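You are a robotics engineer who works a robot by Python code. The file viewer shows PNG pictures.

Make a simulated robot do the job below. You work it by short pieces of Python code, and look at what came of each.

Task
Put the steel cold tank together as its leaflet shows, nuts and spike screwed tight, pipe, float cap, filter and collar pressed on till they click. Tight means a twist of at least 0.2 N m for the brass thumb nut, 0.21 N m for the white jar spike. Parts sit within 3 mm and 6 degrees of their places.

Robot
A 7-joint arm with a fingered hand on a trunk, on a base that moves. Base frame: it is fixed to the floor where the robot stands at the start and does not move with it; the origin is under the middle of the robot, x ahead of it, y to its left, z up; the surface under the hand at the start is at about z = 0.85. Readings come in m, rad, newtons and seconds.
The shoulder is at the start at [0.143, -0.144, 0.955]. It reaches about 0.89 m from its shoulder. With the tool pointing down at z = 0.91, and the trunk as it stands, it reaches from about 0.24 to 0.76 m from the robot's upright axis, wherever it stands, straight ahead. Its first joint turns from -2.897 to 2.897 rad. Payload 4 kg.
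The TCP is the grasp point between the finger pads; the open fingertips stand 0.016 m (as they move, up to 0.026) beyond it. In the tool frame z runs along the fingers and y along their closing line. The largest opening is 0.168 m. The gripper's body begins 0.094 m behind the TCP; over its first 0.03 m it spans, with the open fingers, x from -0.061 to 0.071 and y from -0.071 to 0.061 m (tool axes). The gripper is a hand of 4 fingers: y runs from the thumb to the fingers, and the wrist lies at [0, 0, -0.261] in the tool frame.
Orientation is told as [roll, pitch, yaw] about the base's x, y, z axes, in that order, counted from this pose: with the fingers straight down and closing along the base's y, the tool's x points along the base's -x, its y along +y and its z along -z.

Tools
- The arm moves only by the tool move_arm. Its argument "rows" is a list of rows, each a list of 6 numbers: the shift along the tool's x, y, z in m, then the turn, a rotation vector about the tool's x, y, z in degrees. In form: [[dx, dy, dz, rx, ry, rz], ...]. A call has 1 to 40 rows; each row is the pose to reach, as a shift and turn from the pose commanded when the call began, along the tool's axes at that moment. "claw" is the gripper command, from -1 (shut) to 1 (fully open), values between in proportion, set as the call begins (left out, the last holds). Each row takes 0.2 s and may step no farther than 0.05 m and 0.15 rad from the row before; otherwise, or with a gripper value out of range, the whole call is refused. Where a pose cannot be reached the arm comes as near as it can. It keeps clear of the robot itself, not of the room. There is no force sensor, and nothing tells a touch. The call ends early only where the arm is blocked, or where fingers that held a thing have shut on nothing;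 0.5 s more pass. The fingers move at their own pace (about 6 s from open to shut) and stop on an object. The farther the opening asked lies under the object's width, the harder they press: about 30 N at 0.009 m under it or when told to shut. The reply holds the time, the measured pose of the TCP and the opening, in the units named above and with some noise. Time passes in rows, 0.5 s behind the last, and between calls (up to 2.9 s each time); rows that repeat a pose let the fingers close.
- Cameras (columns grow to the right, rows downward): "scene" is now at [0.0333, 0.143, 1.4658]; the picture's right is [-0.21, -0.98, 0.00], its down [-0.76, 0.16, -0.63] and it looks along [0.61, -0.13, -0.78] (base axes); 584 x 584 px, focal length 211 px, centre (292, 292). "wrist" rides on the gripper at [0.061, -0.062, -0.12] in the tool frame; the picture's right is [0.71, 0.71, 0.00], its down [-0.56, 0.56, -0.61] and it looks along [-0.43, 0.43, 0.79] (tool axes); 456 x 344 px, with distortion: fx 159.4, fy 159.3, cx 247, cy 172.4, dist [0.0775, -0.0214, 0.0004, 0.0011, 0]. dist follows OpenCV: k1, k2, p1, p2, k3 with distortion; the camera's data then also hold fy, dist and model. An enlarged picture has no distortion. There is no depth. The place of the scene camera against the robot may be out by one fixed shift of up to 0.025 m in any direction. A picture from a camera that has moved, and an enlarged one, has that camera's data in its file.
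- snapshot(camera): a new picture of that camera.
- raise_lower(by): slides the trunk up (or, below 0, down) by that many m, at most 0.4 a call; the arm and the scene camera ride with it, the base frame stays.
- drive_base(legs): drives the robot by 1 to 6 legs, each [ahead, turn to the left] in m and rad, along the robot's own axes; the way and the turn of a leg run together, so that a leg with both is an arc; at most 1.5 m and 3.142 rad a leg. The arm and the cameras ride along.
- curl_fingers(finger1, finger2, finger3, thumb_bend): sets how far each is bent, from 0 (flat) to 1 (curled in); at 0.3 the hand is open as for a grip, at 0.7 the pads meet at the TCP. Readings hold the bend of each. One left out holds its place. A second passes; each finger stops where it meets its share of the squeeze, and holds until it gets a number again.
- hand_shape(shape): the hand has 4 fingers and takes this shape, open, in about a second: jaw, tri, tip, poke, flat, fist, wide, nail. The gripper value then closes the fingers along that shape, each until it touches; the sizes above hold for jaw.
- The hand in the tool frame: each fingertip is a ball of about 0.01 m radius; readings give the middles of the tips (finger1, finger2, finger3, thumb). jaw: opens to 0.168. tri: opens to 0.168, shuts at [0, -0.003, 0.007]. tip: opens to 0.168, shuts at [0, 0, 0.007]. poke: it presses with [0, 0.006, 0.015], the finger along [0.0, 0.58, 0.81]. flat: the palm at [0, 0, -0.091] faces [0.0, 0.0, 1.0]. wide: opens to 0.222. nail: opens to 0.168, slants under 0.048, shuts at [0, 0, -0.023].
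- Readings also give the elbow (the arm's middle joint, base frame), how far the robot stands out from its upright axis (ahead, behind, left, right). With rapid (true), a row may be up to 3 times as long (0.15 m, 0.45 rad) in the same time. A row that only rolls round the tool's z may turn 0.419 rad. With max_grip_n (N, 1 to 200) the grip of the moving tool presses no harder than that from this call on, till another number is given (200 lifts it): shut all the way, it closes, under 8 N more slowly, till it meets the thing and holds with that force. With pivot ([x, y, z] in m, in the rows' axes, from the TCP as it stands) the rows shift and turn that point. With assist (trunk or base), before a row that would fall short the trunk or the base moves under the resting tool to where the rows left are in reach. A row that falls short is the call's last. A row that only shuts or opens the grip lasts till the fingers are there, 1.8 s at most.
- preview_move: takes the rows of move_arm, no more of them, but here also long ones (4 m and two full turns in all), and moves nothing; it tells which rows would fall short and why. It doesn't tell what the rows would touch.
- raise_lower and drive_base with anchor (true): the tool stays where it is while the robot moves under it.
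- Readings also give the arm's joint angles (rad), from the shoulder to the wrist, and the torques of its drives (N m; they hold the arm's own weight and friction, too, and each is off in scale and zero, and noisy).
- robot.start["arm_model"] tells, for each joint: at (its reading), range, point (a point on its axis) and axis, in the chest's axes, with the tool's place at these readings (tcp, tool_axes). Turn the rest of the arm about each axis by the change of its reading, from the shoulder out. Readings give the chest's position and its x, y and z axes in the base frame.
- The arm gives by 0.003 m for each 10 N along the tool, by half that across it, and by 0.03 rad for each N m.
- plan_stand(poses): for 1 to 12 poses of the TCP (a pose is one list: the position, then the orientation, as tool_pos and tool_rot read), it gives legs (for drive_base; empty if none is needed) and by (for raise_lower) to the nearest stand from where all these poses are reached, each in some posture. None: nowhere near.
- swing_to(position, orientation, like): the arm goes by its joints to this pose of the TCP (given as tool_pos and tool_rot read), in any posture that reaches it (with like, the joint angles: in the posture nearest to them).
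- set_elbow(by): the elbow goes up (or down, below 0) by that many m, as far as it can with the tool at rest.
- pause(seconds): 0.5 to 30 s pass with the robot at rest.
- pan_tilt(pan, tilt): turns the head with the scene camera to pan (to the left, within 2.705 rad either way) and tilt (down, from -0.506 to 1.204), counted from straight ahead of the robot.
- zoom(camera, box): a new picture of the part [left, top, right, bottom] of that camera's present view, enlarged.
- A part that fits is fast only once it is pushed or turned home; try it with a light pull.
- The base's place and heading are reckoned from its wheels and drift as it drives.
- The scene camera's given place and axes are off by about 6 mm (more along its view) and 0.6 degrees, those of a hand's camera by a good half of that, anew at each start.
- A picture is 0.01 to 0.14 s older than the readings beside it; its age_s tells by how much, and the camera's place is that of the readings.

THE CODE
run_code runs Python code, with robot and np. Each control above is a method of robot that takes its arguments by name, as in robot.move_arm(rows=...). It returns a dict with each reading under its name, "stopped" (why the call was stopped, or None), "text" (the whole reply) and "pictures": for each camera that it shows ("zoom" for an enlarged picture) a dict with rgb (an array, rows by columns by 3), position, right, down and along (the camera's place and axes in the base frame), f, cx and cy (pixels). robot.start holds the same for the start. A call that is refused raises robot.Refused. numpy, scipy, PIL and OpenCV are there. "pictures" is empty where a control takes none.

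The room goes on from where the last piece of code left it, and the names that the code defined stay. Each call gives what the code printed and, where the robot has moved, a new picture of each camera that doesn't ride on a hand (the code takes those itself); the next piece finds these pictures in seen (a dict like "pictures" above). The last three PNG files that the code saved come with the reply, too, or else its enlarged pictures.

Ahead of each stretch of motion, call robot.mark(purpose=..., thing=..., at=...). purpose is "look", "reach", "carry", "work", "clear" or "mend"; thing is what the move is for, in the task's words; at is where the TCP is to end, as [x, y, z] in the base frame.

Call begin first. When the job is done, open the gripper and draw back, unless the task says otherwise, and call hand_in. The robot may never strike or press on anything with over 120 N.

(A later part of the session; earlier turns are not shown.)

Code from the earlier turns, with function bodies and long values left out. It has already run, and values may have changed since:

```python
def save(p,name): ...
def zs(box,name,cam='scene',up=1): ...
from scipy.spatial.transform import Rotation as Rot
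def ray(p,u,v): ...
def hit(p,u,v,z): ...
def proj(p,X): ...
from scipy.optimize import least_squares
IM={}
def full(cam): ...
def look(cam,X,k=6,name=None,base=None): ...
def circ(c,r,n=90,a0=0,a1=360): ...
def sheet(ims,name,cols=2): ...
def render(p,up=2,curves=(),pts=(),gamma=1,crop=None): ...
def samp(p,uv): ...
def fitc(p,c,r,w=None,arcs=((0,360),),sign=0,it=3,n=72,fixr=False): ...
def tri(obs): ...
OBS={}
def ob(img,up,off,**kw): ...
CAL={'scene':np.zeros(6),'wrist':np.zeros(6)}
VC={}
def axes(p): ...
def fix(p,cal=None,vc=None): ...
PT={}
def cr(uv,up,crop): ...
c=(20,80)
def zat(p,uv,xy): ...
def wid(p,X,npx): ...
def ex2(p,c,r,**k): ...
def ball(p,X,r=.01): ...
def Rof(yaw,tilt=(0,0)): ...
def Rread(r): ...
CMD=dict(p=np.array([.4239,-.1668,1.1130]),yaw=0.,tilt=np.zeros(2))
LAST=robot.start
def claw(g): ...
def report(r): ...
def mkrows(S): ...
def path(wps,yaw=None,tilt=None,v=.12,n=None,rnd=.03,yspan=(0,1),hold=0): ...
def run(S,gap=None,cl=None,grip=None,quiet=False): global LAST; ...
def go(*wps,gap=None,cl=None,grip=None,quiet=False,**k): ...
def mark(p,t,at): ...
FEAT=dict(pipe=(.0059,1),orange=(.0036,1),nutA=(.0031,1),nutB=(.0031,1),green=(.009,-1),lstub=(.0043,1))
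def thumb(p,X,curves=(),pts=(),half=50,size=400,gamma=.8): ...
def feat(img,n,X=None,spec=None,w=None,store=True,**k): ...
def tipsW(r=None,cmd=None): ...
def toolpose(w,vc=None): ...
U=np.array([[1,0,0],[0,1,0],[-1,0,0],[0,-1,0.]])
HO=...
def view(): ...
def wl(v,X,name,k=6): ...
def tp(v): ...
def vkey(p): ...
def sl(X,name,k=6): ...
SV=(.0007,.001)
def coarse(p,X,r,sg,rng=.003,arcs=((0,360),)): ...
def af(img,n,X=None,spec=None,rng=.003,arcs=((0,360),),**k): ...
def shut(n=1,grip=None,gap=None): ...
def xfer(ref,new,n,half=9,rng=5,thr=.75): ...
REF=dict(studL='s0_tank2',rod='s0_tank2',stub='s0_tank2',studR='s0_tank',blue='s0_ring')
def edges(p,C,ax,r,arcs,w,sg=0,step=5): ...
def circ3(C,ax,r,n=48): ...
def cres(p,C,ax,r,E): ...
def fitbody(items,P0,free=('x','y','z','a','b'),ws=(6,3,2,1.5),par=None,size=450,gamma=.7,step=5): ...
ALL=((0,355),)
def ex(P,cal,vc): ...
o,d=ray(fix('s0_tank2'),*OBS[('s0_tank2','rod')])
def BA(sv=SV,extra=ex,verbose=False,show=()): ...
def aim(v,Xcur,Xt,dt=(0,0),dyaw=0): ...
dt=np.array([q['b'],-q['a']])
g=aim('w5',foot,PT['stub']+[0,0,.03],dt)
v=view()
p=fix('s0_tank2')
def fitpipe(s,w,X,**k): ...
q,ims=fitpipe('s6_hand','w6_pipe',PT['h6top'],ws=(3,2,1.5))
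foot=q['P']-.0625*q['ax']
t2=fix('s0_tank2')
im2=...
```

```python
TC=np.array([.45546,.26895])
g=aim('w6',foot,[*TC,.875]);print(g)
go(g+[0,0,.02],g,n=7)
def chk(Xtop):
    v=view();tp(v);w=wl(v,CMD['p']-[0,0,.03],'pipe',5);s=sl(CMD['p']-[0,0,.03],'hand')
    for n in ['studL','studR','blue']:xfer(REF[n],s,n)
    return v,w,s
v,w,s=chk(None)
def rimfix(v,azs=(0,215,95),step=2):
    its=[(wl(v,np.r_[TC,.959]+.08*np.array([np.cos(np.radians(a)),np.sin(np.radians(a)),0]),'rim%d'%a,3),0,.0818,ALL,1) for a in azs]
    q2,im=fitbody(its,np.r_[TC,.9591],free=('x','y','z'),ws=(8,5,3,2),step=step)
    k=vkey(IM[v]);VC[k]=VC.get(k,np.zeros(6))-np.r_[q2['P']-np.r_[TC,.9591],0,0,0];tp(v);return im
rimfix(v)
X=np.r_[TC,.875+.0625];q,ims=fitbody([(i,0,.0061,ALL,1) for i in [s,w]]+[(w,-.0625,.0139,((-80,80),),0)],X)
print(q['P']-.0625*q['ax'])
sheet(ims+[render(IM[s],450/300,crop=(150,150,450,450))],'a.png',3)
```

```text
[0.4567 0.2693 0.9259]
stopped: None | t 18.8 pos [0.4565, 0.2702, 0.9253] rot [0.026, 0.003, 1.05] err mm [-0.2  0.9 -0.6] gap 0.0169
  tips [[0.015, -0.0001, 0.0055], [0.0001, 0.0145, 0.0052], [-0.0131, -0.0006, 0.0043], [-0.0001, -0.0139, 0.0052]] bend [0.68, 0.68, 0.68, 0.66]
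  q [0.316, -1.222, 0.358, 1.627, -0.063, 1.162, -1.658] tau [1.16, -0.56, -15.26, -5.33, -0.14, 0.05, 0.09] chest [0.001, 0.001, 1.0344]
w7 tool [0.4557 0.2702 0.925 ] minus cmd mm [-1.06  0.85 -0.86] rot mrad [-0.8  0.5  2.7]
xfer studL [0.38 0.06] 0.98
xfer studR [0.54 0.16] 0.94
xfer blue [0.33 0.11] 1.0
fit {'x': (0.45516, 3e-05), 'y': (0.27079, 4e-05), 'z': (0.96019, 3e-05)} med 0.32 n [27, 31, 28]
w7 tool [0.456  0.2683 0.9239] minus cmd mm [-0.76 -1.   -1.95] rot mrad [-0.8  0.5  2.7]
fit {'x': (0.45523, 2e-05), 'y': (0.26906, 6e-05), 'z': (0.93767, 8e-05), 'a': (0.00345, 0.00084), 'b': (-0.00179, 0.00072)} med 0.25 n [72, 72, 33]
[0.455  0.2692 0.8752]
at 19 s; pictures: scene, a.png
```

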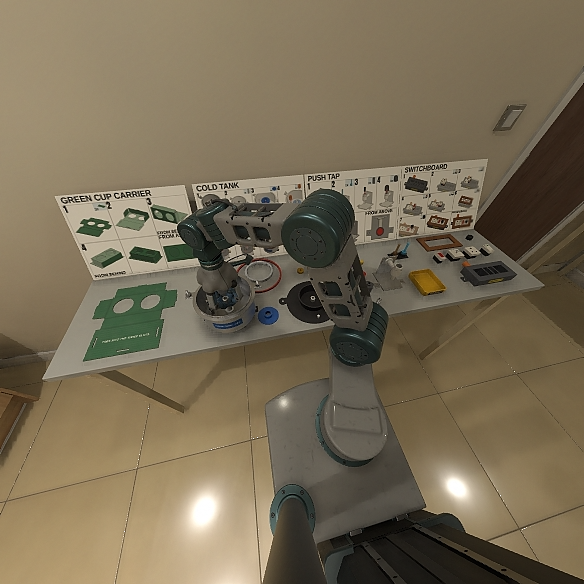

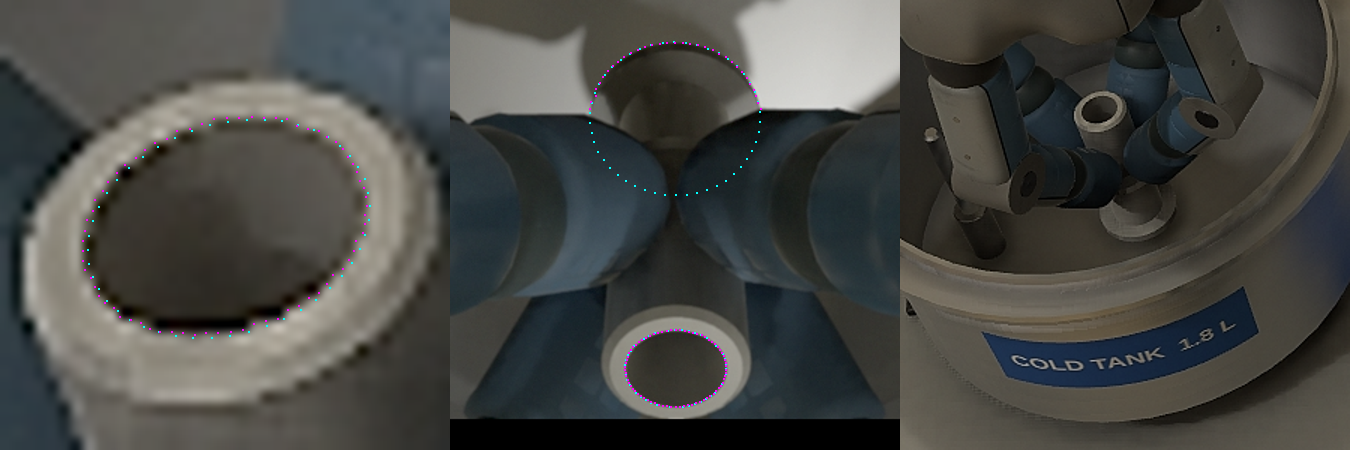

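```python
AM=robot.start['arm_model']
def fk(qj):
    T=np.eye(4);ax=[];pt=[]
    for a,p0,q0,qq in zip(AM['axis'],AM['point'],AM['at'],qj):
        a=np.array(a);p0=np.array(p0);ax.append(T[:3,:3]@a);pt.append(T[:3,:3]@p0+T[:3,3])
        R=Rot.from_rotvec(a*(qq-q0)).as_matrix();M=np.eye(4);M[:3,:3]=R;M[:3,3]=p0-R@p0;T=T@M
    tcp=T[:3,:3]@AM['tcp']+T[:3,3]
    return tcp,np.array([np.r_[np.cross(a,tcp-p),a] for a,p in zip(ax,pt)]).T
def force(r,b):
    J=fk(r['joint angles'])[1];d=np.array(r['joint torques'])-b['joint torques'];w=1/np.array([.6,.4,.6,.4,.1,.1])
    F=np.linalg.lstsq(J[:3,:6].T*w[:,None],d[:6]*w,rcond=None)[0];print('  force by the hand N',np.round(F,1),'twist',round(d[6],2));return F
BASE=LAST
def pipenow():
    v,w,s=chk(None);rimfix(v);t,R=toolpose(v)
    q,ims=fitbody([(i,0,.0061,ALL,1) for i in [s,w]]+[(w,-.0625,.0139,((-80,80),),0)],np.r_[TC,max(t[2]+.0138,.9305)],ws=(9,5,3,2))
    print('foot',q['P']-.0625*q['ax'],'top above tcp',q['z']-t[2])
    sheet(ims+[render(IM[s],450/300,crop=(150,150,450,450))],'a.png',3)
g=CMD['p']-[0,0,.014];mark('work','pipe',g)
go(g,n=7);force(LAST,BASE);pipenow()
```

```text
stopped: None | t 20.8 pos [0.4564, 0.27, 0.917] rot [0.023, -0.002, 1.049] err mm [-0.3  0.7  5.1] gap 0.0169
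  tips [[0.015, -0.0001, 0.0055], [0.0001, 0.0145, 0.0052], [-0.0131, -0.0006, 0.0043], [-0.0001, -0.0139, 0.0052]] bend [0.68, 0.68, 0.68, 0.66]
  q [0.321, -1.227, 0.368, 1.641, -0.056, 1.134, -1.665] tau [0.04, -0.35, -8.25, -2.77, -0.12, -0.21, 0.06] chest [-0.0011, -0.0007, 1.0339]
  force by the hand N [  0.5   1.2 -14.3] twist -0.03
w8 tool [0.4557 0.2691 0.9165] minus cmd mm [-1.07 -0.2   4.58] rot mrad [-1.  -4.9  3.3]
xfer studL [-0.02  0.15] 0.97
xfer studR [-0.61  0.15] 0.95
xfer blue [-1.21  0.04] 0.99
fit {'x': (0.45476, 3e-05), 'y': (0.27001, 4e-05), 'z': (0.95916, 3e-05)} med 0.37 n [24, 30, 24]
w8 tool [0.4564 0.2681 0.9164] minus cmd mm [-0.37 -1.26  4.52] rot mrad [-1.  -4.9  3.3]
fit {'x': (0.45567, 2e-05), 'y': (0.26883, 7e-05), 'z': (0.9304, 9e-05), 'a': (0.00322, 0.00077), 'b': (0.0002, 0.00076)} med 0.3 n [72, 57, 33]
foot [0.4555 0.2688 0.8679] top above tcp 0.013998548151973877
at 21 s; pictures: scene, a.png
```

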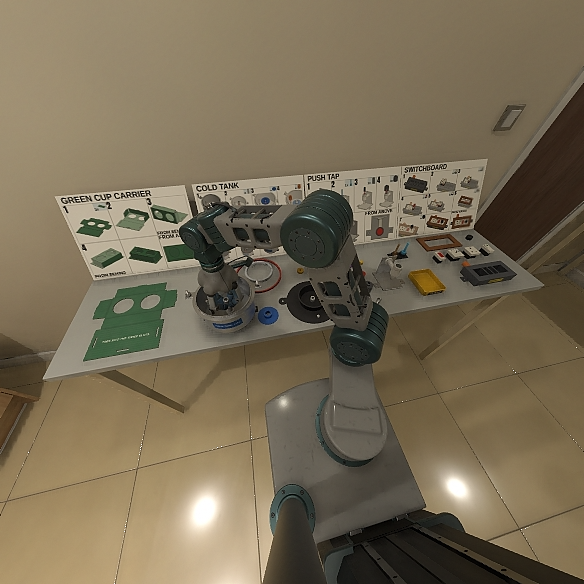

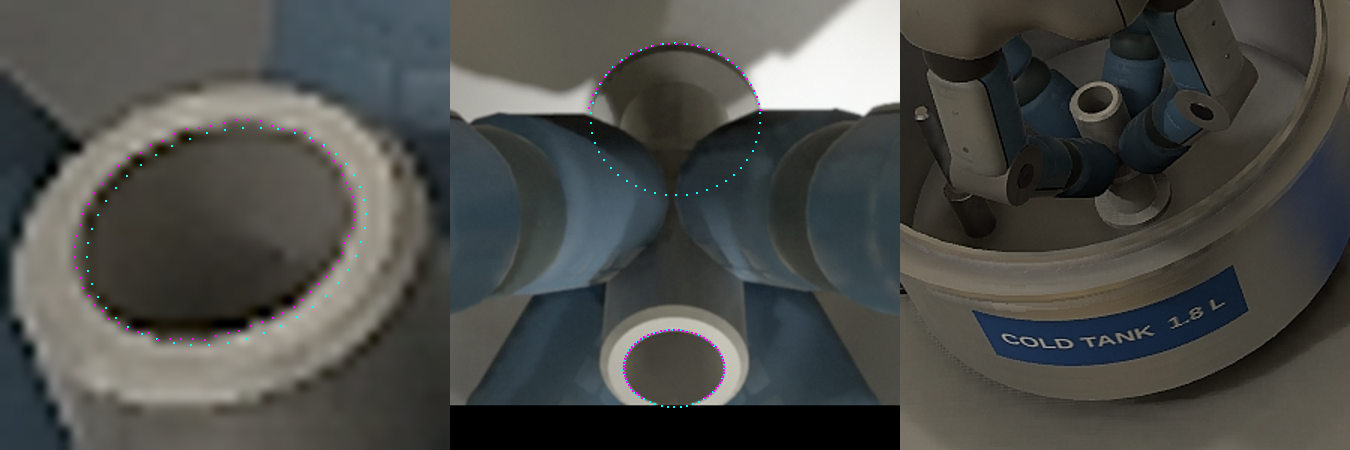

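```python
def sreg(s,names=None):
    """turn this scene view so that the fixed marks fit"""
    k=vkey(IM[s]);O=[(i,n,uv) for (i,n),uv in OBS.items() if vkey(IM[i])==k and n in PT and (names is None or n in names)]
    f=lambda x:np.r_[np.concatenate([(proj(fix(i,None,{k:x}),PT[n])[0]-uv)/.3 for i,n,uv in O]),x[:3]/.0007,x[3:]/.001]
    VC[k]=least_squares(f,np.zeros(6),x_scale=1e-3).x
def chk(Xtop=None):
    v=view();tp(v);w=wl(v,CMD['p']-[0,0,.03],'pipe',5);s=sl(CMD['p']-[0,0,.03],'hand')
    for n in ['studL','studR','blue']:xfer(REF[n],s,n)
    sreg(s);return v,w,s
g=np.r_[CMD['p'][:2],.9206];mark('work','pipe',g)
go(g,n=4);force(LAST,BASE);pipenow()
```

```text
stopped: None | t 22.1 pos [0.4562, 0.2708, 0.918] rot [0.026, 0.005, 1.05] err mm [-0.5  1.5 -2.6] gap 0.0166
  tips [[0.015, -0.0001, 0.0055], [0.0001, 0.0145, 0.0052], [-0.0131, -0.0006, 0.0043], [-0.0008, -0.0151, 0.0051]] bend [0.68, 0.68, 0.68, 0.66]
  q [0.318, -1.223, 0.365, 1.641, -0.059, 1.143, -1.662] tau [1.11, -0.33, -18.76, -7.13, -0.17, -0.05, 0.06] chest [0.0011, 0.0004, 1.0345]
  force by the hand N [0.3 0.2 7.4] twist -0.03
w9 tool [0.456  0.2697 0.9179] minus cmd mm [-0.76  0.38 -2.7 ] rot mrad [-3.5  0.9  4.4]
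xfer studL [0.42 0.07] 0.96
xfer studR [0.9  0.16] 0.94
xfer blue [-0.07  0.3 ] 0.99
fit {'x': (0.4552, 2e-05), 'y': (0.27047, 4e-05), 'z': (0.95987, 3e-05)} med 0.34 n [27, 32, 24]
w9 tool [0.4562 0.2682 0.9171] minus cmd mm [-0.49 -1.14 -3.47] rot mrad [-3.5  0.9  4.4]
fit {'x': (0.45551, 2e-05), 'y': (0.26897, 4e-05), 'z': (0.9303, 5e-05), 'a': (0.00187, 0.00081), 'b': (-0.00073, 0.00065)} med 0.13 n [72, 72, 33]
foot [0.4554 0.269  0.8678] top above tcp 0.013166836686826167
at 22 s; pictures: scene, a.png
```

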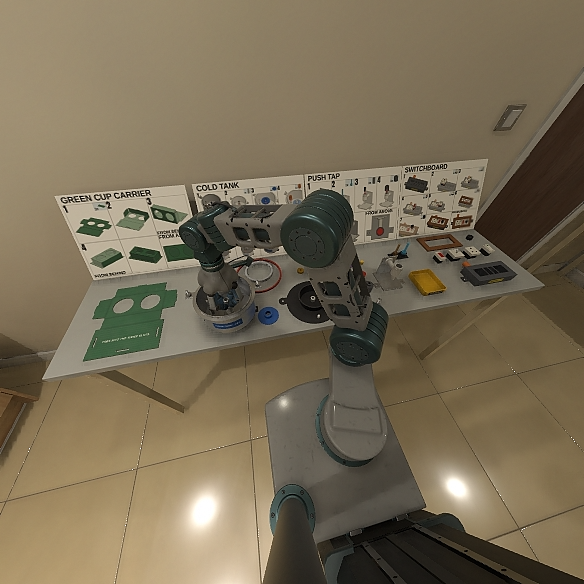

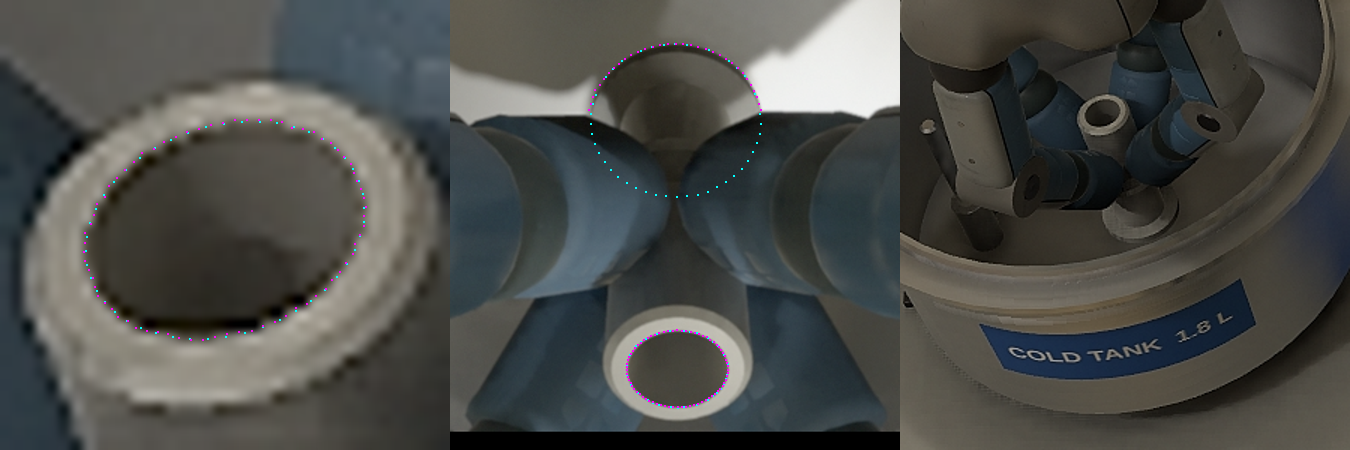

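```python
def inT(v,p,uv,y):
    t,R=toolpose(v);o,d=ray(p,*uv);o=R.T@(o-t);d=R.T@d;return o+d*(y-o[1])/d[1]
for hw in [.011,.013]:
    print(hw)
    for v_,uv,s_,us in [('w0',(1045,352),'s0_hand',np.array([799,582])/2),('w1',(966,386),'s1_hand',np.array([739,544])/2),('w3',(928,405),'s3_hand',cr((675,558),3,(130,100))),('w5',(884,432),'s5_hand',np.array([673,323])/2)]:
        print(v_,inT(v_,fix(v_),np.array(uv)/3,-hw),inT(v_,fix(s_),us,hw))
```

```text
0.011
w0 [ 0.0757 -0.011  -0.0501] [ 0.0771  0.011  -0.0493]
w1 [ 0.0661 -0.011  -0.0451] [ 0.0664  0.011  -0.0459]
w3 [ 0.0602 -0.011  -0.0429] [ 0.0603  0.011  -0.043 ]
w5 [ 0.052  -0.011  -0.0413] [ 0.052   0.011  -0.0409]
0.013
w0 [ 0.0752 -0.013  -0.053 ] [ 0.0793  0.013  -0.0513]
w1 [ 0.0659 -0.013  -0.0482] [ 0.0681  0.013  -0.0479]
w3 [ 0.0603 -0.013  -0.0461] [ 0.0622  0.013  -0.0456]
w5 [ 0.0525 -0.013  -0.0446] [ 0.0537  0.013  -0.0435]
at 22 s; pictures: none, as the robot has not moved
```

```python
ZT=.8482
def knuckle(rt,zt=.006):
    B=np.array([.045,-.1]);T=np.array([rt,zt]);d=np.linalg.norm(T-B);u=(T-B)/d;h=np.sqrt(max(.0598**2-d*d/4,0));return (B+T)/2+h*np.array([u[1],-u[0]])
print([knuckle(r) for r in (.0145,.0262,.037,.093)])
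def handpts(rts,zts=None):
    if np.isscalar(rts):rts=[rts]*4
    P=[];L=[]
    for k,(u,rt) in enumerate(zip(U,rts)):
        zt=zts[k] if zts is not None else (.0065 if rt<.097 else -.1+np.sqrt(.118**2-(rt-.045)**2));K=knuckle(rt,zt);B=np.array([.045,-.1]);T=np.array([rt,zt]);w=np.cross([0,0,1],u)
        f=lambda a:u*a[0]+np.array([0,0,a[1]])
        for s in np.linspace(0,1,13):P.append([*f(T+(K-T)*s),.0105]);L.append('d%d'%k)
        for s in np.linspace(0,1,11):P.append([*f(K+(B-K)*s),.013]);L.append('p%d'%k)
        for a in np.linspace(0,6.283,16):
            for sg in (-1,0,1):P.append([*(f(K+.012*np.array([np.cos(a),np.sin(a)]))+sg*.011*w),0]);L.append('k%d'%k)
    for a in np.linspace(0,6.283,36):
        for z in (-.101,-.115,-.13):P.append([.052*np.cos(a),.052*np.sin(a),z,.01]);L.append('palm')
    P.append([.064,-.064,-.13,.022]);L.append('cam')
    return np.array(P),L
def ann(X,c,r0,r1,z0,z1):
    r=np.linalg.norm(X[:,:2]-np.array(c)[:2],axis=1);a=np.maximum(r0-r if r0>0 else -1,r-r1);b=np.maximum(z0-X[:,2],X[:,2]-z1)
    return np.hypot(np.maximum(a,0),np.maximum(b,0))+np.minimum(np.maximum(a,b),0)
def box(X,c,h):
    d=abs(X-c)-h;return np.linalg.norm(np.maximum(d,0),axis=1)+np.minimum(d.max(1),0)
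WORLD=dict(wall=lambda X:ann(X,TC,.0818,.0845,ZT,.959),flange=lambda X:ann(X,TC,.082,.0945,.950,.954),
 earR=lambda X:box(X,[.4758,.168,.952],[.012,.017,.002]),earL=lambda X:box(X,[.4751,.370,.952],[.012,.017,.002]),
 studR=lambda X:np.minimum(ann(X,PT['studR'],0,.003,.95,.9772),ann(X,PT['studR'],0,.008,.95,.962)),studL=lambda X:np.minimum(ann(X,PT['studL'],0,.003,.95,.9772),ann(X,PT['studL'],0,.008,.95,.962)),
 rod=lambda X:ann(X,PT['rod'],0,.003,.86,.9395),lid=lambda X:ann(X,PT['lstub'],0,.05,ZT,.885),
 leaflet=lambda X:(PT['Lk']-X)@np.array([.868,0,-.496]),tap=lambda X:box(X,[.50,-.345,.90],[.05,.055,.06]))
def clear(p,yaw,tilt=(0,0),rts=.03,H=None,skip=()):
    P,L=H or handpts(rts);X=p+P[:,:3]@Rof(yaw,tilt).T;best=(9,)
    for n,f in WORLD.items():
        if n in skip:continue
        d=f(X)-P[:,3];i=np.argmin(d)
        if d[i]<best[0]:best=(round(float(d[i]),4),n,L[i])
    return best
def lean(deg,az):
    """tilt vector that leans the wrist toward azimuth az"""
    return np.radians(deg)*np.array([-np.sin(np.radians(az)),np.cos(np.radians(az))])
H1=handpts(.031);H2=handpts(.027)
for th in [0,6,9,12,15,18]:
    res=[]
    for az in range(190,290,10):
        for yaw in range(-30,60,5):
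            tl=lean(th,az);p=np.r_[PT['blue'][:2],.8625]-Rof(yaw,tl)@[0,0,.006];res.append((clear(p,yaw,tl,H=H1),az,yaw))
    c_,az,yaw=max(res);r2=[]
    for dy in range(-90,91,15):
        tl=lean(th,az+dy);p=np.r_[TC,.8625+.053]-Rof(yaw+dy,tl)@[0,0,.006];r2.append((clear(p,yaw+dy,tl,H=H2),dy))
    print(th,c_,az,yaw,'in tank',max(r2),[ (x[1],x[0][0]) for x in r2 if x[1] in(0,15,30)])
```

```text
[array([ 0.052 , -0.0406]), array([ 0.0613, -0.0425]), array([ 0.0683, -0.0449]), array([ 0.0816, -0.0527])]
0 (-0.0111, 'wall', 'd1') 280 -10 in tank ((0.0081, 'wall', 'p3'), 60) [(0, 0.0011), (15, -0.0018), (30, 0.0071)]
6 (-0.0075, 'earR', 'p2') 200 30 in tank ((0.0028, 'wall', 'p0'), 90) [(0, 0.0028), (15, 0.0028), (30, 0.0028)]
9 (-0.0061, 'earR', 'p2') 210 30 in tank ((0.0007, 'wall', 'p0'), 90) [(0, 0.0007), (15, 0.0007), (30, 0.0007)]
12 (-0.0035, 'earR', 'p2') 210 30 in tank ((-0.0013, 'wall', 'p0'), 90) [(0, -0.0013), (15, -0.0013), (30, -0.0013)]
15 (-0.0013, 'flange', 'p2') 210 30 in tank ((-0.003, 'wall', 'p0'), 90) [(0, -0.003), (15, -0.003), (30, -0.003)]
18 (0.0004, 'earR', 'p2') 200 25 in tank ((-0.005, 'wall', 'p0'), 90) [(0, -0.005), (15, -0.005), (30, -0.005)]
at 22 s; pictures: none, as the robot has not moved
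```

```python
p=fix('s0_lid');print('table edge',hit(p,874/1.5,611/1.5,ZT),hit(p,0,764/1.5,ZT))
def knuckle(rt,zt=.006):
    return np.array([np.interp(rt,[.005,.0145,.0262,.037,.06,.093,.124],[.045,.052,.0603,.0662,.074,.077,.088]),np.interp(rt,[.005,.0145,.0262,.037,.06,.093,.124],[-.040,-.041,-.043,-.0455,-.048,-.05,-.058])])
def pathclear(S,rts,skip=(),H=None):
    H=H or handpts(rts);S=np.r_[np.r_[CMD['p'],CMD['yaw'],CMD['tilt']][None],S]
    return min((clear(s[:3],s[3],s[4:6],H=H,skip=skip),i) for i in range(len(S)-1) for s in [S[i]+(S[i+1]-S[i])*u for u in (.25,.5,.75,1)])
def OFF(p): return np.array([-.0006,np.interp(p[1],[0,.27],[.0006,-.0011]),-.0017])
def cm(p): return np.array(p,float)-OFF(p)
for rt in (.045,.055,.065):
    for yaw in (0,10,20,30):
        u=np.array([np.cos(np.radians(yaw)),np.sin(np.radians(yaw)),0]);p=PT['blue']-rt*u+[0,0,.0115]
        print(rt,yaw,min(clear(p+[0,0,h],yaw,rts=rt) for h in np.linspace(0,.12,13)))
for b in ([.39,.125],[.385,.125]):
    for yaw in (10,20,30):print(b,yaw,min(clear(np.r_[b,.868+h],yaw,rts=.031) for h in np.linspace(0,.12,13)))
print([clear(np.r_[TC,.917+h],60,CMD['tilt'],rts=.026) for h in (0,.01,.02,.03)],[clear(np.r_[TC,.917+h],60,CMD['tilt'],rts=.04) for h in (0,.01,.02,.03)])
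```

```text
table edge [ 0.3423 -0.1641  0.8482] [0.3453 0.168  0.8482]
0.045 0 (-0.0111, 'flange', 'p1')
0.045 10 (0.0014, 'flange', 'k1')
0.045 20 (0.0064, 'earR', 'k2')
0.045 30 (0.0021, 'flange', 'k2')
0.055 0 (-0.0045, 'flange', 'p1')
0.055 10 (0.0097, 'flange', 'k1')
0.055 20 (0.0093, 'flange', 'k2')
0.055 30 (0.006, 'flange', 'k2')
0.065 0 (0.0014, 'flange', 'k1')
0.065 10 (0.0156, 'flange', 'k2')
0.065 20 (0.013, 'flange', 'k2')
0.065 30 (0.0111, 'flange', 'k2')
[0.39, 0.125] 10 (0.0016, 'flange', 'k1')
[0.39, 0.125] 20 (0.0023, 'earR', 'p2')
[0.39, 0.125] 30 (0.0027, 'flange', 'k2')
[0.385, 0.125] 10 (0.0052, 'flange', 'k1')
[0.385, 0.125] 20 (0.0072, 'earR', 'p2')
[0.385, 0.125] 30 (0.0031, 'flange', 'k2')
[(0.0075, 'wall', 'p3'), (0.0095, 'wall', 'p3'), (0.0152, 'wall', 'p3'), (0.0217, 'rod', 'd2')] [(0.0005, 'wall', 'p3'), (0.005, 'wall', 'p3'), (0.0119, 'wall', 'd3'), (0.0168, 'rod', 'd2')]
at 22 s; pictures: none, as the robot has not moved
```

```python
mark('clear','pipe',[*TC,1.03])
go(CMD['p']-[0,0,.0015],gap=.03,n=4,quiet=True)
u=np.array([np.cos(np.radians(15)),np.sin(np.radians(15)),0]);g=cm(PT['blue']-.055*u+[0,0,.0115+.025])
S=path([[*TC,1.04],[*g[:2],1.04],g],yaw=15,tilt=(0,0),n=20,rnd=.05,yspan=(.25,.65))
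print(pathclear(S[:4],.03),min(clear(s[:3],s[3],s[4:6],rts=.055) for s in S[4:]),S[:6,2]);print(robot.preview_move(rows=mkrows(S))['text'])
mark('reach','blue baffle disc',g-[0,0,.025])
run(S,gap=.09)
v=view();tp(v)
render(fix(v),3,pts=proj(fix(v),list(PT.values()))).save('a.png')
render(IM[sl(PT['blue']+[0,.05,.03],'hand')],2).save('c.png')
```

```text
((0.0048, 'wall', 'p3'), 0) (0.011, 'flange', 'k2') [0.9257 0.9357 0.9491 0.9657 0.9852 1.007 ]
every row is in reach
fingertips at the last pose, as now bent (base frame): [[0.344, 0.126, 0.895], [0.362, 0.155, 0.895], [0.391, 0.138, 0.896], [0.374, 0.109, 0.896]]
stopped: None | t 28.2 pos [0.3679, 0.1311, 0.9028] rot [0.004, -0.001, 0.267] err mm [-0.7 -0.2  0.2] gap 0.0895
  tips [[0.0539, 0.0, 0.007], [-0.0003, 0.0542, 0.0067], [-0.0531, 0.0003, 0.0068], [-0.0004, -0.0544, 0.0072]] bend [0.49, 0.49, 0.49, 0.49]
  q [0.438, -1.346, -0.131, 2.32, -0.003, 0.951, -0.929] tau [0.64, -0.59, -7.23, -4.85, -0.09, 0.04, 0.09] chest [0.0007, 0.0001, 1.0346]
w10 tool [0.3681 0.1322 0.9014] minus cmd mm [-0.48  0.88 -1.28] rot mrad [ 4.4 -0.5  4.8]
at 28 s; pictures: scene, a.png, c.png
```

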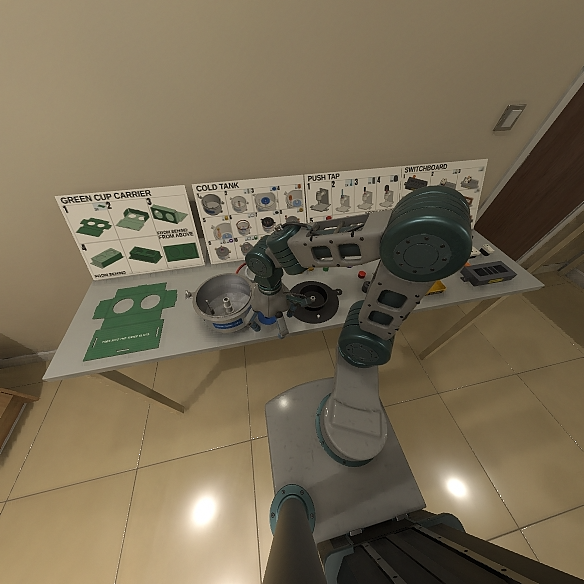

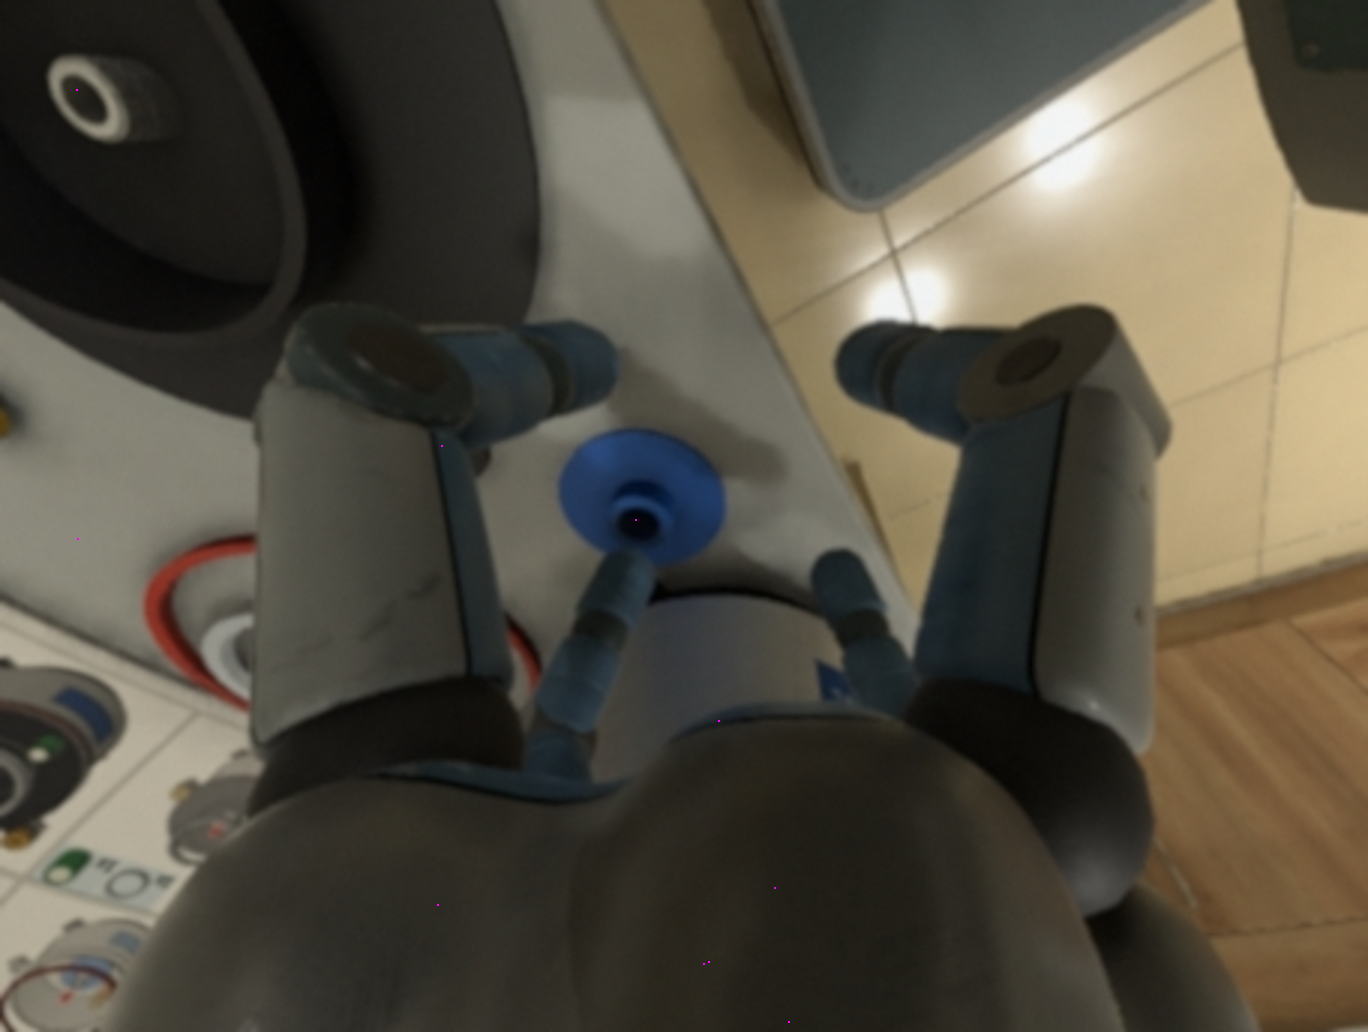

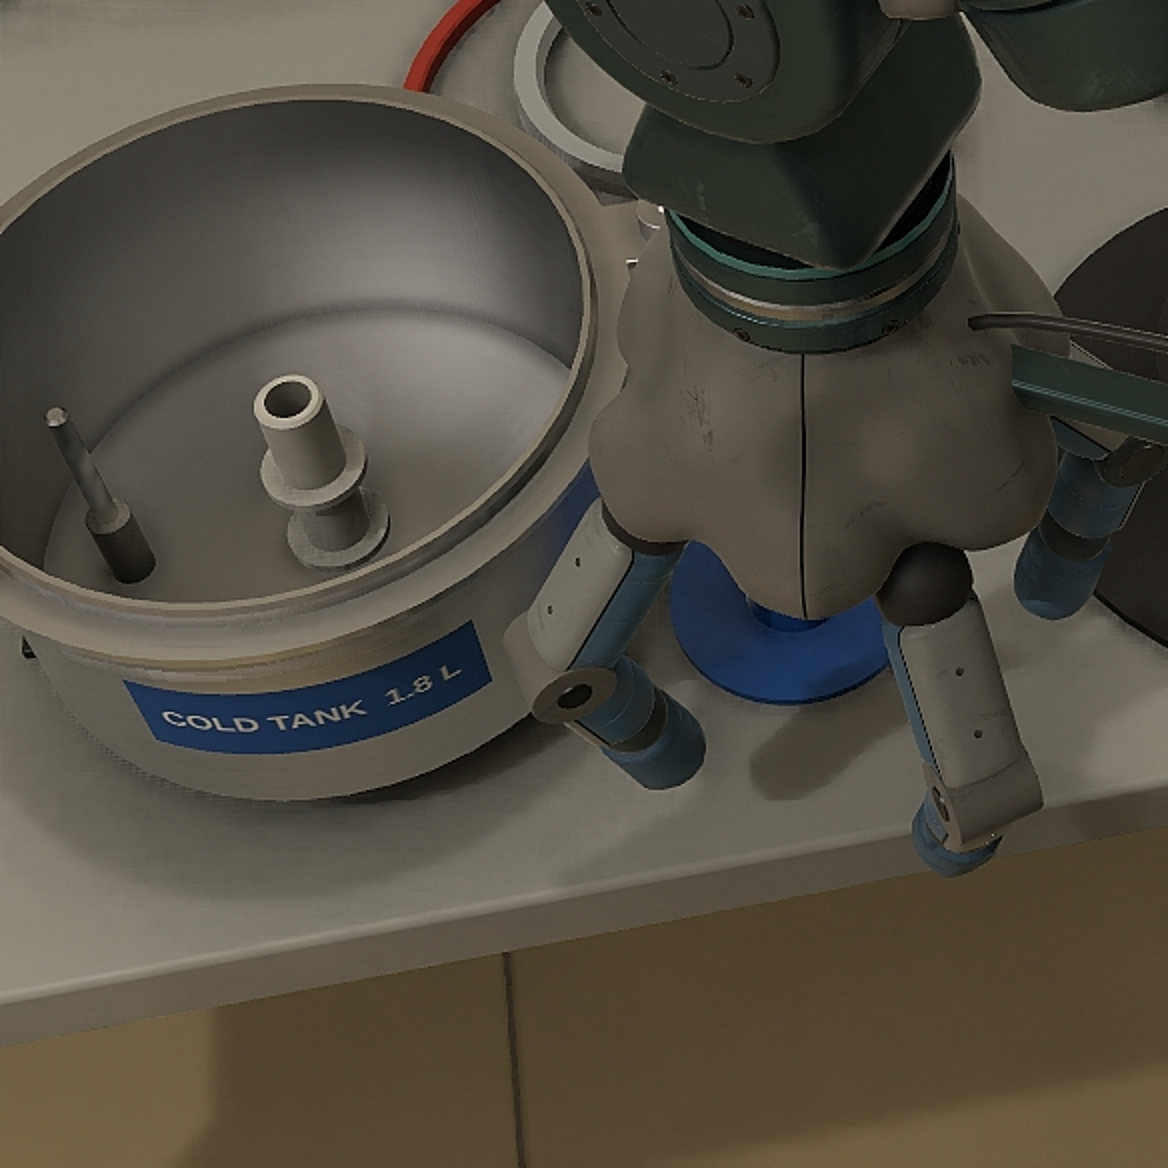

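```python
ims=[af(wl(v,PT[n],n),n) for n in ['blue','lstub']];sreg(v);t,R=tp(v)
tip=t+R@[-.0538,0,.007];g=aim(v,tip,PT['blue']+[0,0,.0035]);print(g)
d=np.r_[np.array([.386,.119])-PT['blue'][:2],0]
print(robot.preview_move(rows=mkrows(path([g,g+d],n=10,rnd=.001)))['text'])
go(g,n=4,quiet=True)
mark('work','blue baffle disc',g+d)
go(g+d,n=7)
v=view();tp(v)
render(fix(v),3,pts=proj(fix(v),[PT['blue']+d])).save('a.png')
```

```text
coarse [0.4 1.7] w10_blue blue shift mm [0.1  0.15] r 9.37 e 0.1
  coarse [0.5 1.6] w10_lstub lstub shift mm [0.08 0.04] r 4.91 e 0.05
w10 tool [0.3678 0.1305 0.9011] minus cmd mm [-0.81 -0.81 -1.54] rot mrad [ 3.8 -0.3  4.4]
[0.37   0.1319 0.8764]
every row is in reach
fingertips at the last pose, as now bent (base frame): [[0.282, 0.092, 0.869], [0.321, 0.159, 0.869], [0.387, 0.12, 0.87], [0.349, 0.054, 0.869]]
stopped: None | t 31.2 pos [0.3341, 0.1068, 0.8774] rot [0.002, -0.002, 0.265] err mm [-0.8  1.2  1. ] gap 0.0895
  tips [[0.0539, 0.0, 0.007], [-0.0003, 0.0542, 0.0067], [-0.0531, 0.0003, 0.0068], [-0.0004, -0.0544, 0.0072]] bend [0.49, 0.49, 0.49, 0.49]
  q [0.473, -1.433, -0.206, 2.496, -0.002, 0.846, -0.874] tau [1.09, -0.32, -5.1, -4.67, -0.24, 0.06, 0.07] chest [0.0007, 0.0001, 1.0346]
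w11 tool [0.3352 0.1072 0.8758] minus cmd mm [ 0.3   1.6  -0.59] rot mrad [ 5.2 -0.6  3.9]
at 31 s; pictures: scene, a.png
```

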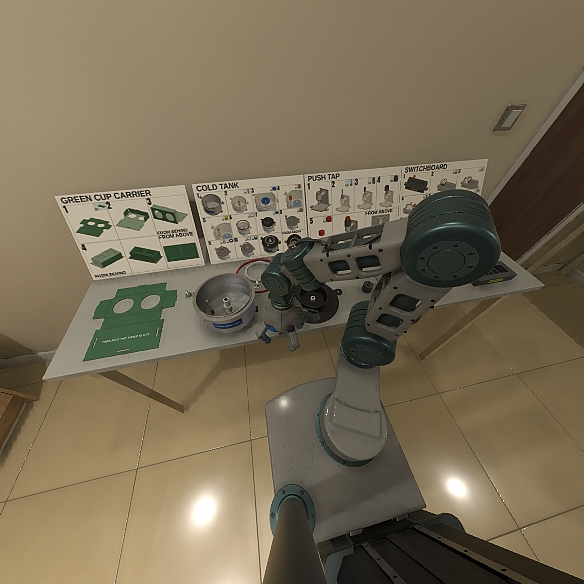

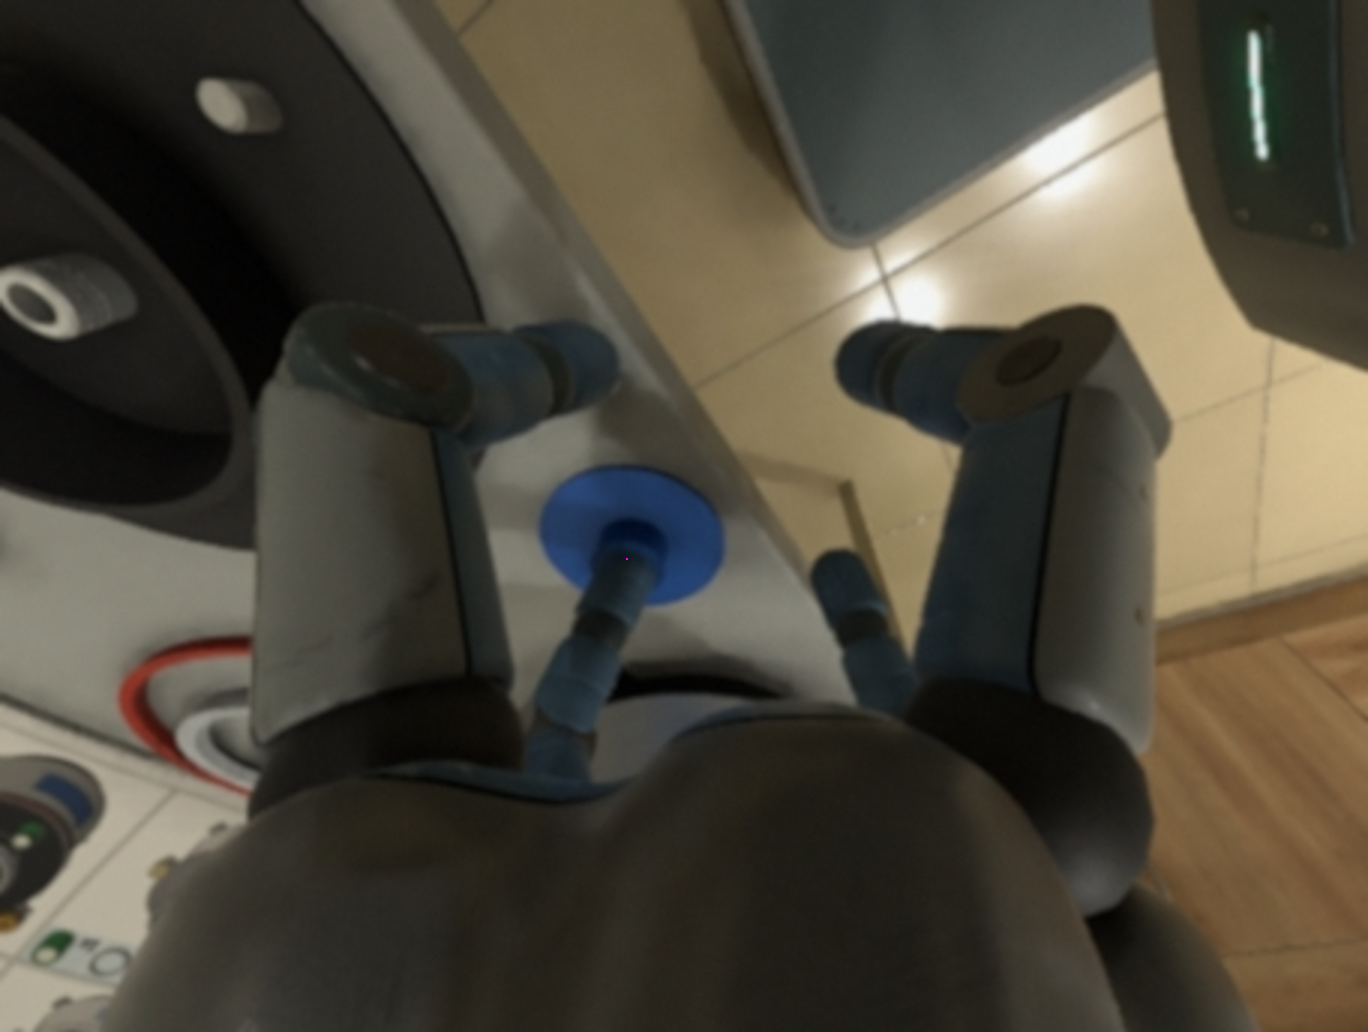

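```python
q,ims=fitbody([(i,0,.00925,ALL,0) for i in ['s0_ring','w1_blue','w3_blue']]+[(i,'h','r',((100,260),),0) for i in ['s0_ring','w1_blue','w3_blue']]+[(i,'hb','r',((-70,70),),1) for i in ['s0_ring','w1_blue','w3_blue']]+[(i,0,'rh',((-80,80),),0) for i in ['s0_ring','w1_blue','w3_blue']],PT['blue'],free=('x','y','z','h','hb','r','rh'),par=dict(h=-.0142,hb=-.0162,r=.0357,rh=.0142),ws=(3,2,1.5))
BL=q
af(wl(v,PT['lstub'],'lstub'),'lstub');sreg(v);t,R=tp(v)
w=wl(v,PT['blue']+d,'blue',5)
q,im2=fitbody([(w,BL['hb'],BL['r'],((-80,80),),1),(w,BL['h'],BL['r'],((100,260),),0)],PT['blue']+d,free=('x','y'),ws=(10,6,3,2))
sheet(ims+im2,'a.png',4)
PT['blue2']=q['P'];g=aim(v,t,np.r_[q['P'][:2],ZT+.002+.0105+.0065]);print(g)
mark('reach','blue baffle disc',g)
S=path([CMD['p']+[0,0,.016],np.r_[g[:2],CMD['p'][2]+.016],g],n=10,rnd=.01);S[0,2]=CMD['p'][2]+.009;S[1,2]=max(S[1,2],CMD['p'][2]+.014);print(S[:,:3])
run(S,gap=.044)
v=view();tp(v);w=wl(v,CMD['p'],'blue',4)
render(IM[w],2,gamma=.7).save('b.png')
```

```text
fit {'x': (0.4211, 2e-05), 'y': (0.14535, 3e-05), 'z': (0.8644, 3e-05), 'h': (-0.0131, 5e-05), 'hb': (-0.01583, 6e-05), 'r': (0.03594, 5e-05), 'rh': (0.01402, 3e-05)} med 0.17 n [72, 72, 72, 33, 33, 30, 29, 25, 20, 33, 33, 33]
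  coarse [0.5 1.8] w11_lstub lstub shift mm [-0.03  0.08] r 4.91 e 0.06
w11 tool [0.3347 0.1054 0.8759] minus cmd mm [-0.16 -0.18 -0.55] rot mrad [ 4.7 -0.5  3.3]
fit {'x': (0.38852, 3e-05), 'y': (0.12111, 3e-05)} med 0.2 n [31, 26]
[0.3887 0.1213 0.8678]
[[0.3349 0.1056 0.8854]
 [0.3353 0.1057 0.8904]
 [0.3425 0.1078 0.8923]
 [0.3536 0.1111 0.8924]
 [0.3658 0.1146 0.8924]
 [0.3779 0.1181 0.8924]
 [0.3875 0.121  0.8881]
 [0.3887 0.1213 0.8786]
 [0.3887 0.1213 0.8716]
 [0.3887 0.1213 0.8678]]
stopped: None | t 33.5 pos [0.3879, 0.1224, 0.8696] rot [0.004, -0.002, 0.268] err mm [-0.8  1.1  1.8] gap 0.045
  tips [[0.0306, -0.0002, 0.0065], [0.0004, 0.0309, 0.0069], [-0.0309, -0.0002, 0.0063], [-0.0008, -0.0324, 0.0062]] bend [0.6, 0.6, 0.6, 0.59]
  q [0.55, -1.388, 0.028, 2.276, -0.003, 0.834, -0.997] tau [0.28, -0.06, -5.6, -3.51, -0.2, -0.03, 0.04] chest [-0.0003, -0.0002, 1.0357]
w12 tool [0.3882 0.1225 0.871 ] minus cmd mm [-0.46  1.17  3.2 ] rot mrad [ 4.6 -0.2  4.3]
at 34 s; pictures: scene, a.png, b.png
```

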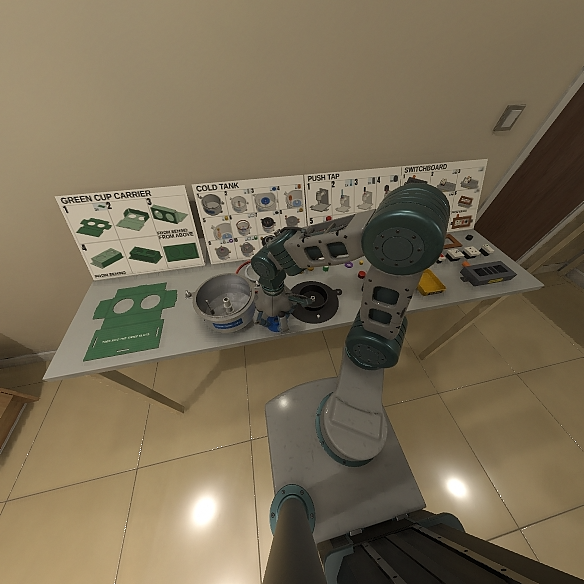

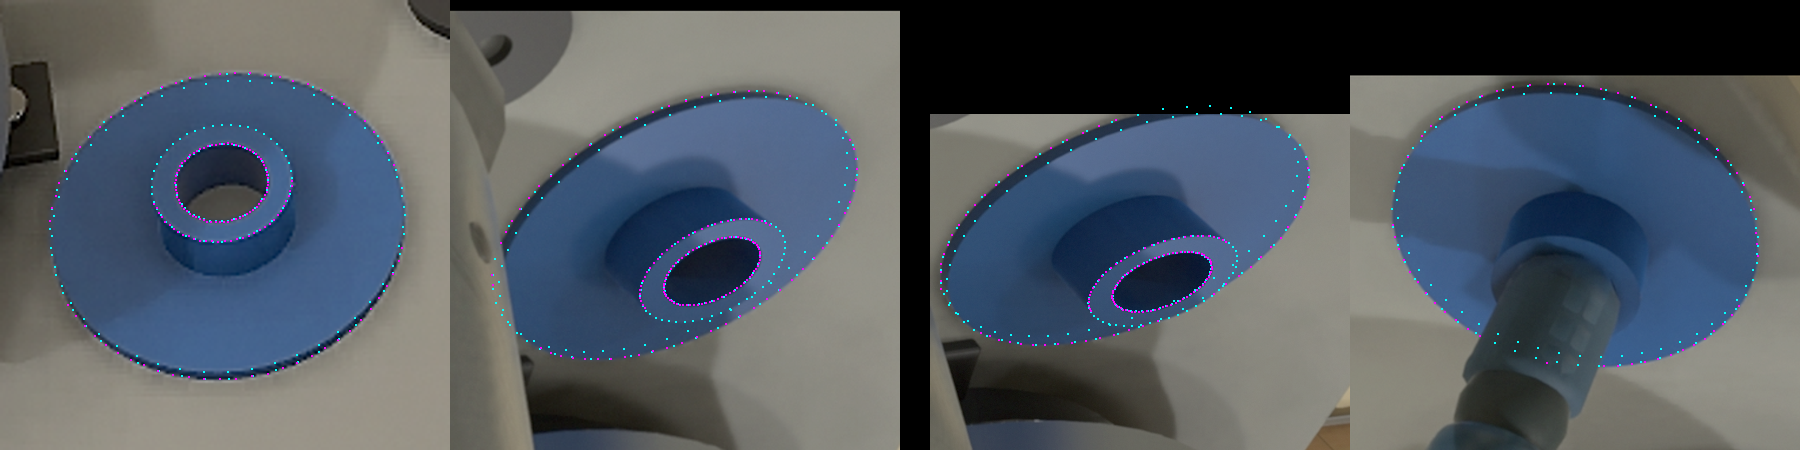

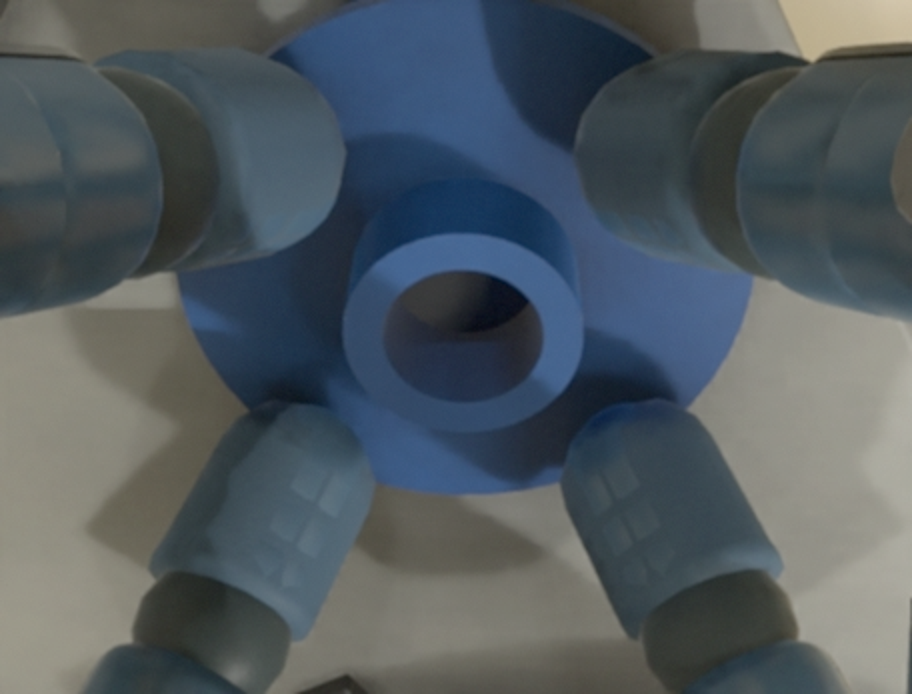

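```python
def fitblue(ws_,X,free=('x','y','z'),ws=(10,6,3,2),par=None):
    its=[]
    for w in ws_:its+=[(w,0,.00925,ALL,0),(w,0,.01402,((-80,80),),0)]+([(w,BL['h'],BL['r'],((80,105),(160,200),(255,280)),0),(w,BL['hb'],BL['r'],((-30,30),),0)] if w[0]=='w' else [(w,BL['hb'],BL['r'],((-25,25),),0)])
    return fitbody(its,X,free=free,ws=ws,par=par,step=3)
q,ims=fitblue([w],PT['blue2']+[0,.001,.002]);t,R=toolpose(v);print('hub top - tcp',q['P']-t,'true tcp z',t[2]-q['z']+.8644)
e=q['P']-t
g=CMD['p']+[e[0],e[1],.0022]
run(path([g],n=2,hold=3),cl=-1,grip=15)
v=view();tp(v);w=wl(v,CMD['p']-[0,0,.015],'blue',4);t,R=toolpose(v)
q,im2=fitblue([w],t+[0,0,e[2]],free=('x','y','z','a','b'));print(q['P']-t);sheet(ims+im2,'a.png')
```

```text
fit {'x': (0.38796, 6e-05), 'y': (0.12188, 9e-05), 'z': (0.86621, 0.00016)} med 0.27 n [119, 54, 27, 4]
hub top - tcp [-0.0003 -0.0006 -0.0047] true tcp z 0.8691498649167259
stopped: None | t 35.0 pos [0.3876, 0.122, 0.8692] rot [0.005, -0.002, 0.268] err mm [-0.8  1.3 -0.8] gap 0.0269
  tips [[0.0207, 0.0003, 0.0062], [0.0003, 0.0202, 0.006], [-0.0201, 0.0004, 0.006], [0.0003, -0.0214, 0.0059]] bend [0.65, 0.65, 0.65, 0.63]
  q [0.552, -1.389, 0.024, 2.279, -0.003, 0.833, -0.998] tau [1.35, -0.03, -8.04, -4.25, -0.19, 0.07, 0.06] chest [-0.0, 0.0, 1.0354]
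w13 tool [0.389  0.1232 0.8696] minus cmd mm [ 0.55  2.52 -0.35] rot mrad [ 6.  -1.   6.3]
fit {'x': (0.38876, 3e-05), 'y': (0.12262, 5e-05), 'z': (0.86497, 0.0001), 'a': (-0.0105, 0.00375), 'b': (-0.00251, 0.00326)} med 0.21 n [117, 39, 13, 20]
[-0.0002 -0.0006 -0.0046]
at 35 s; pictures: scene, a.png
```

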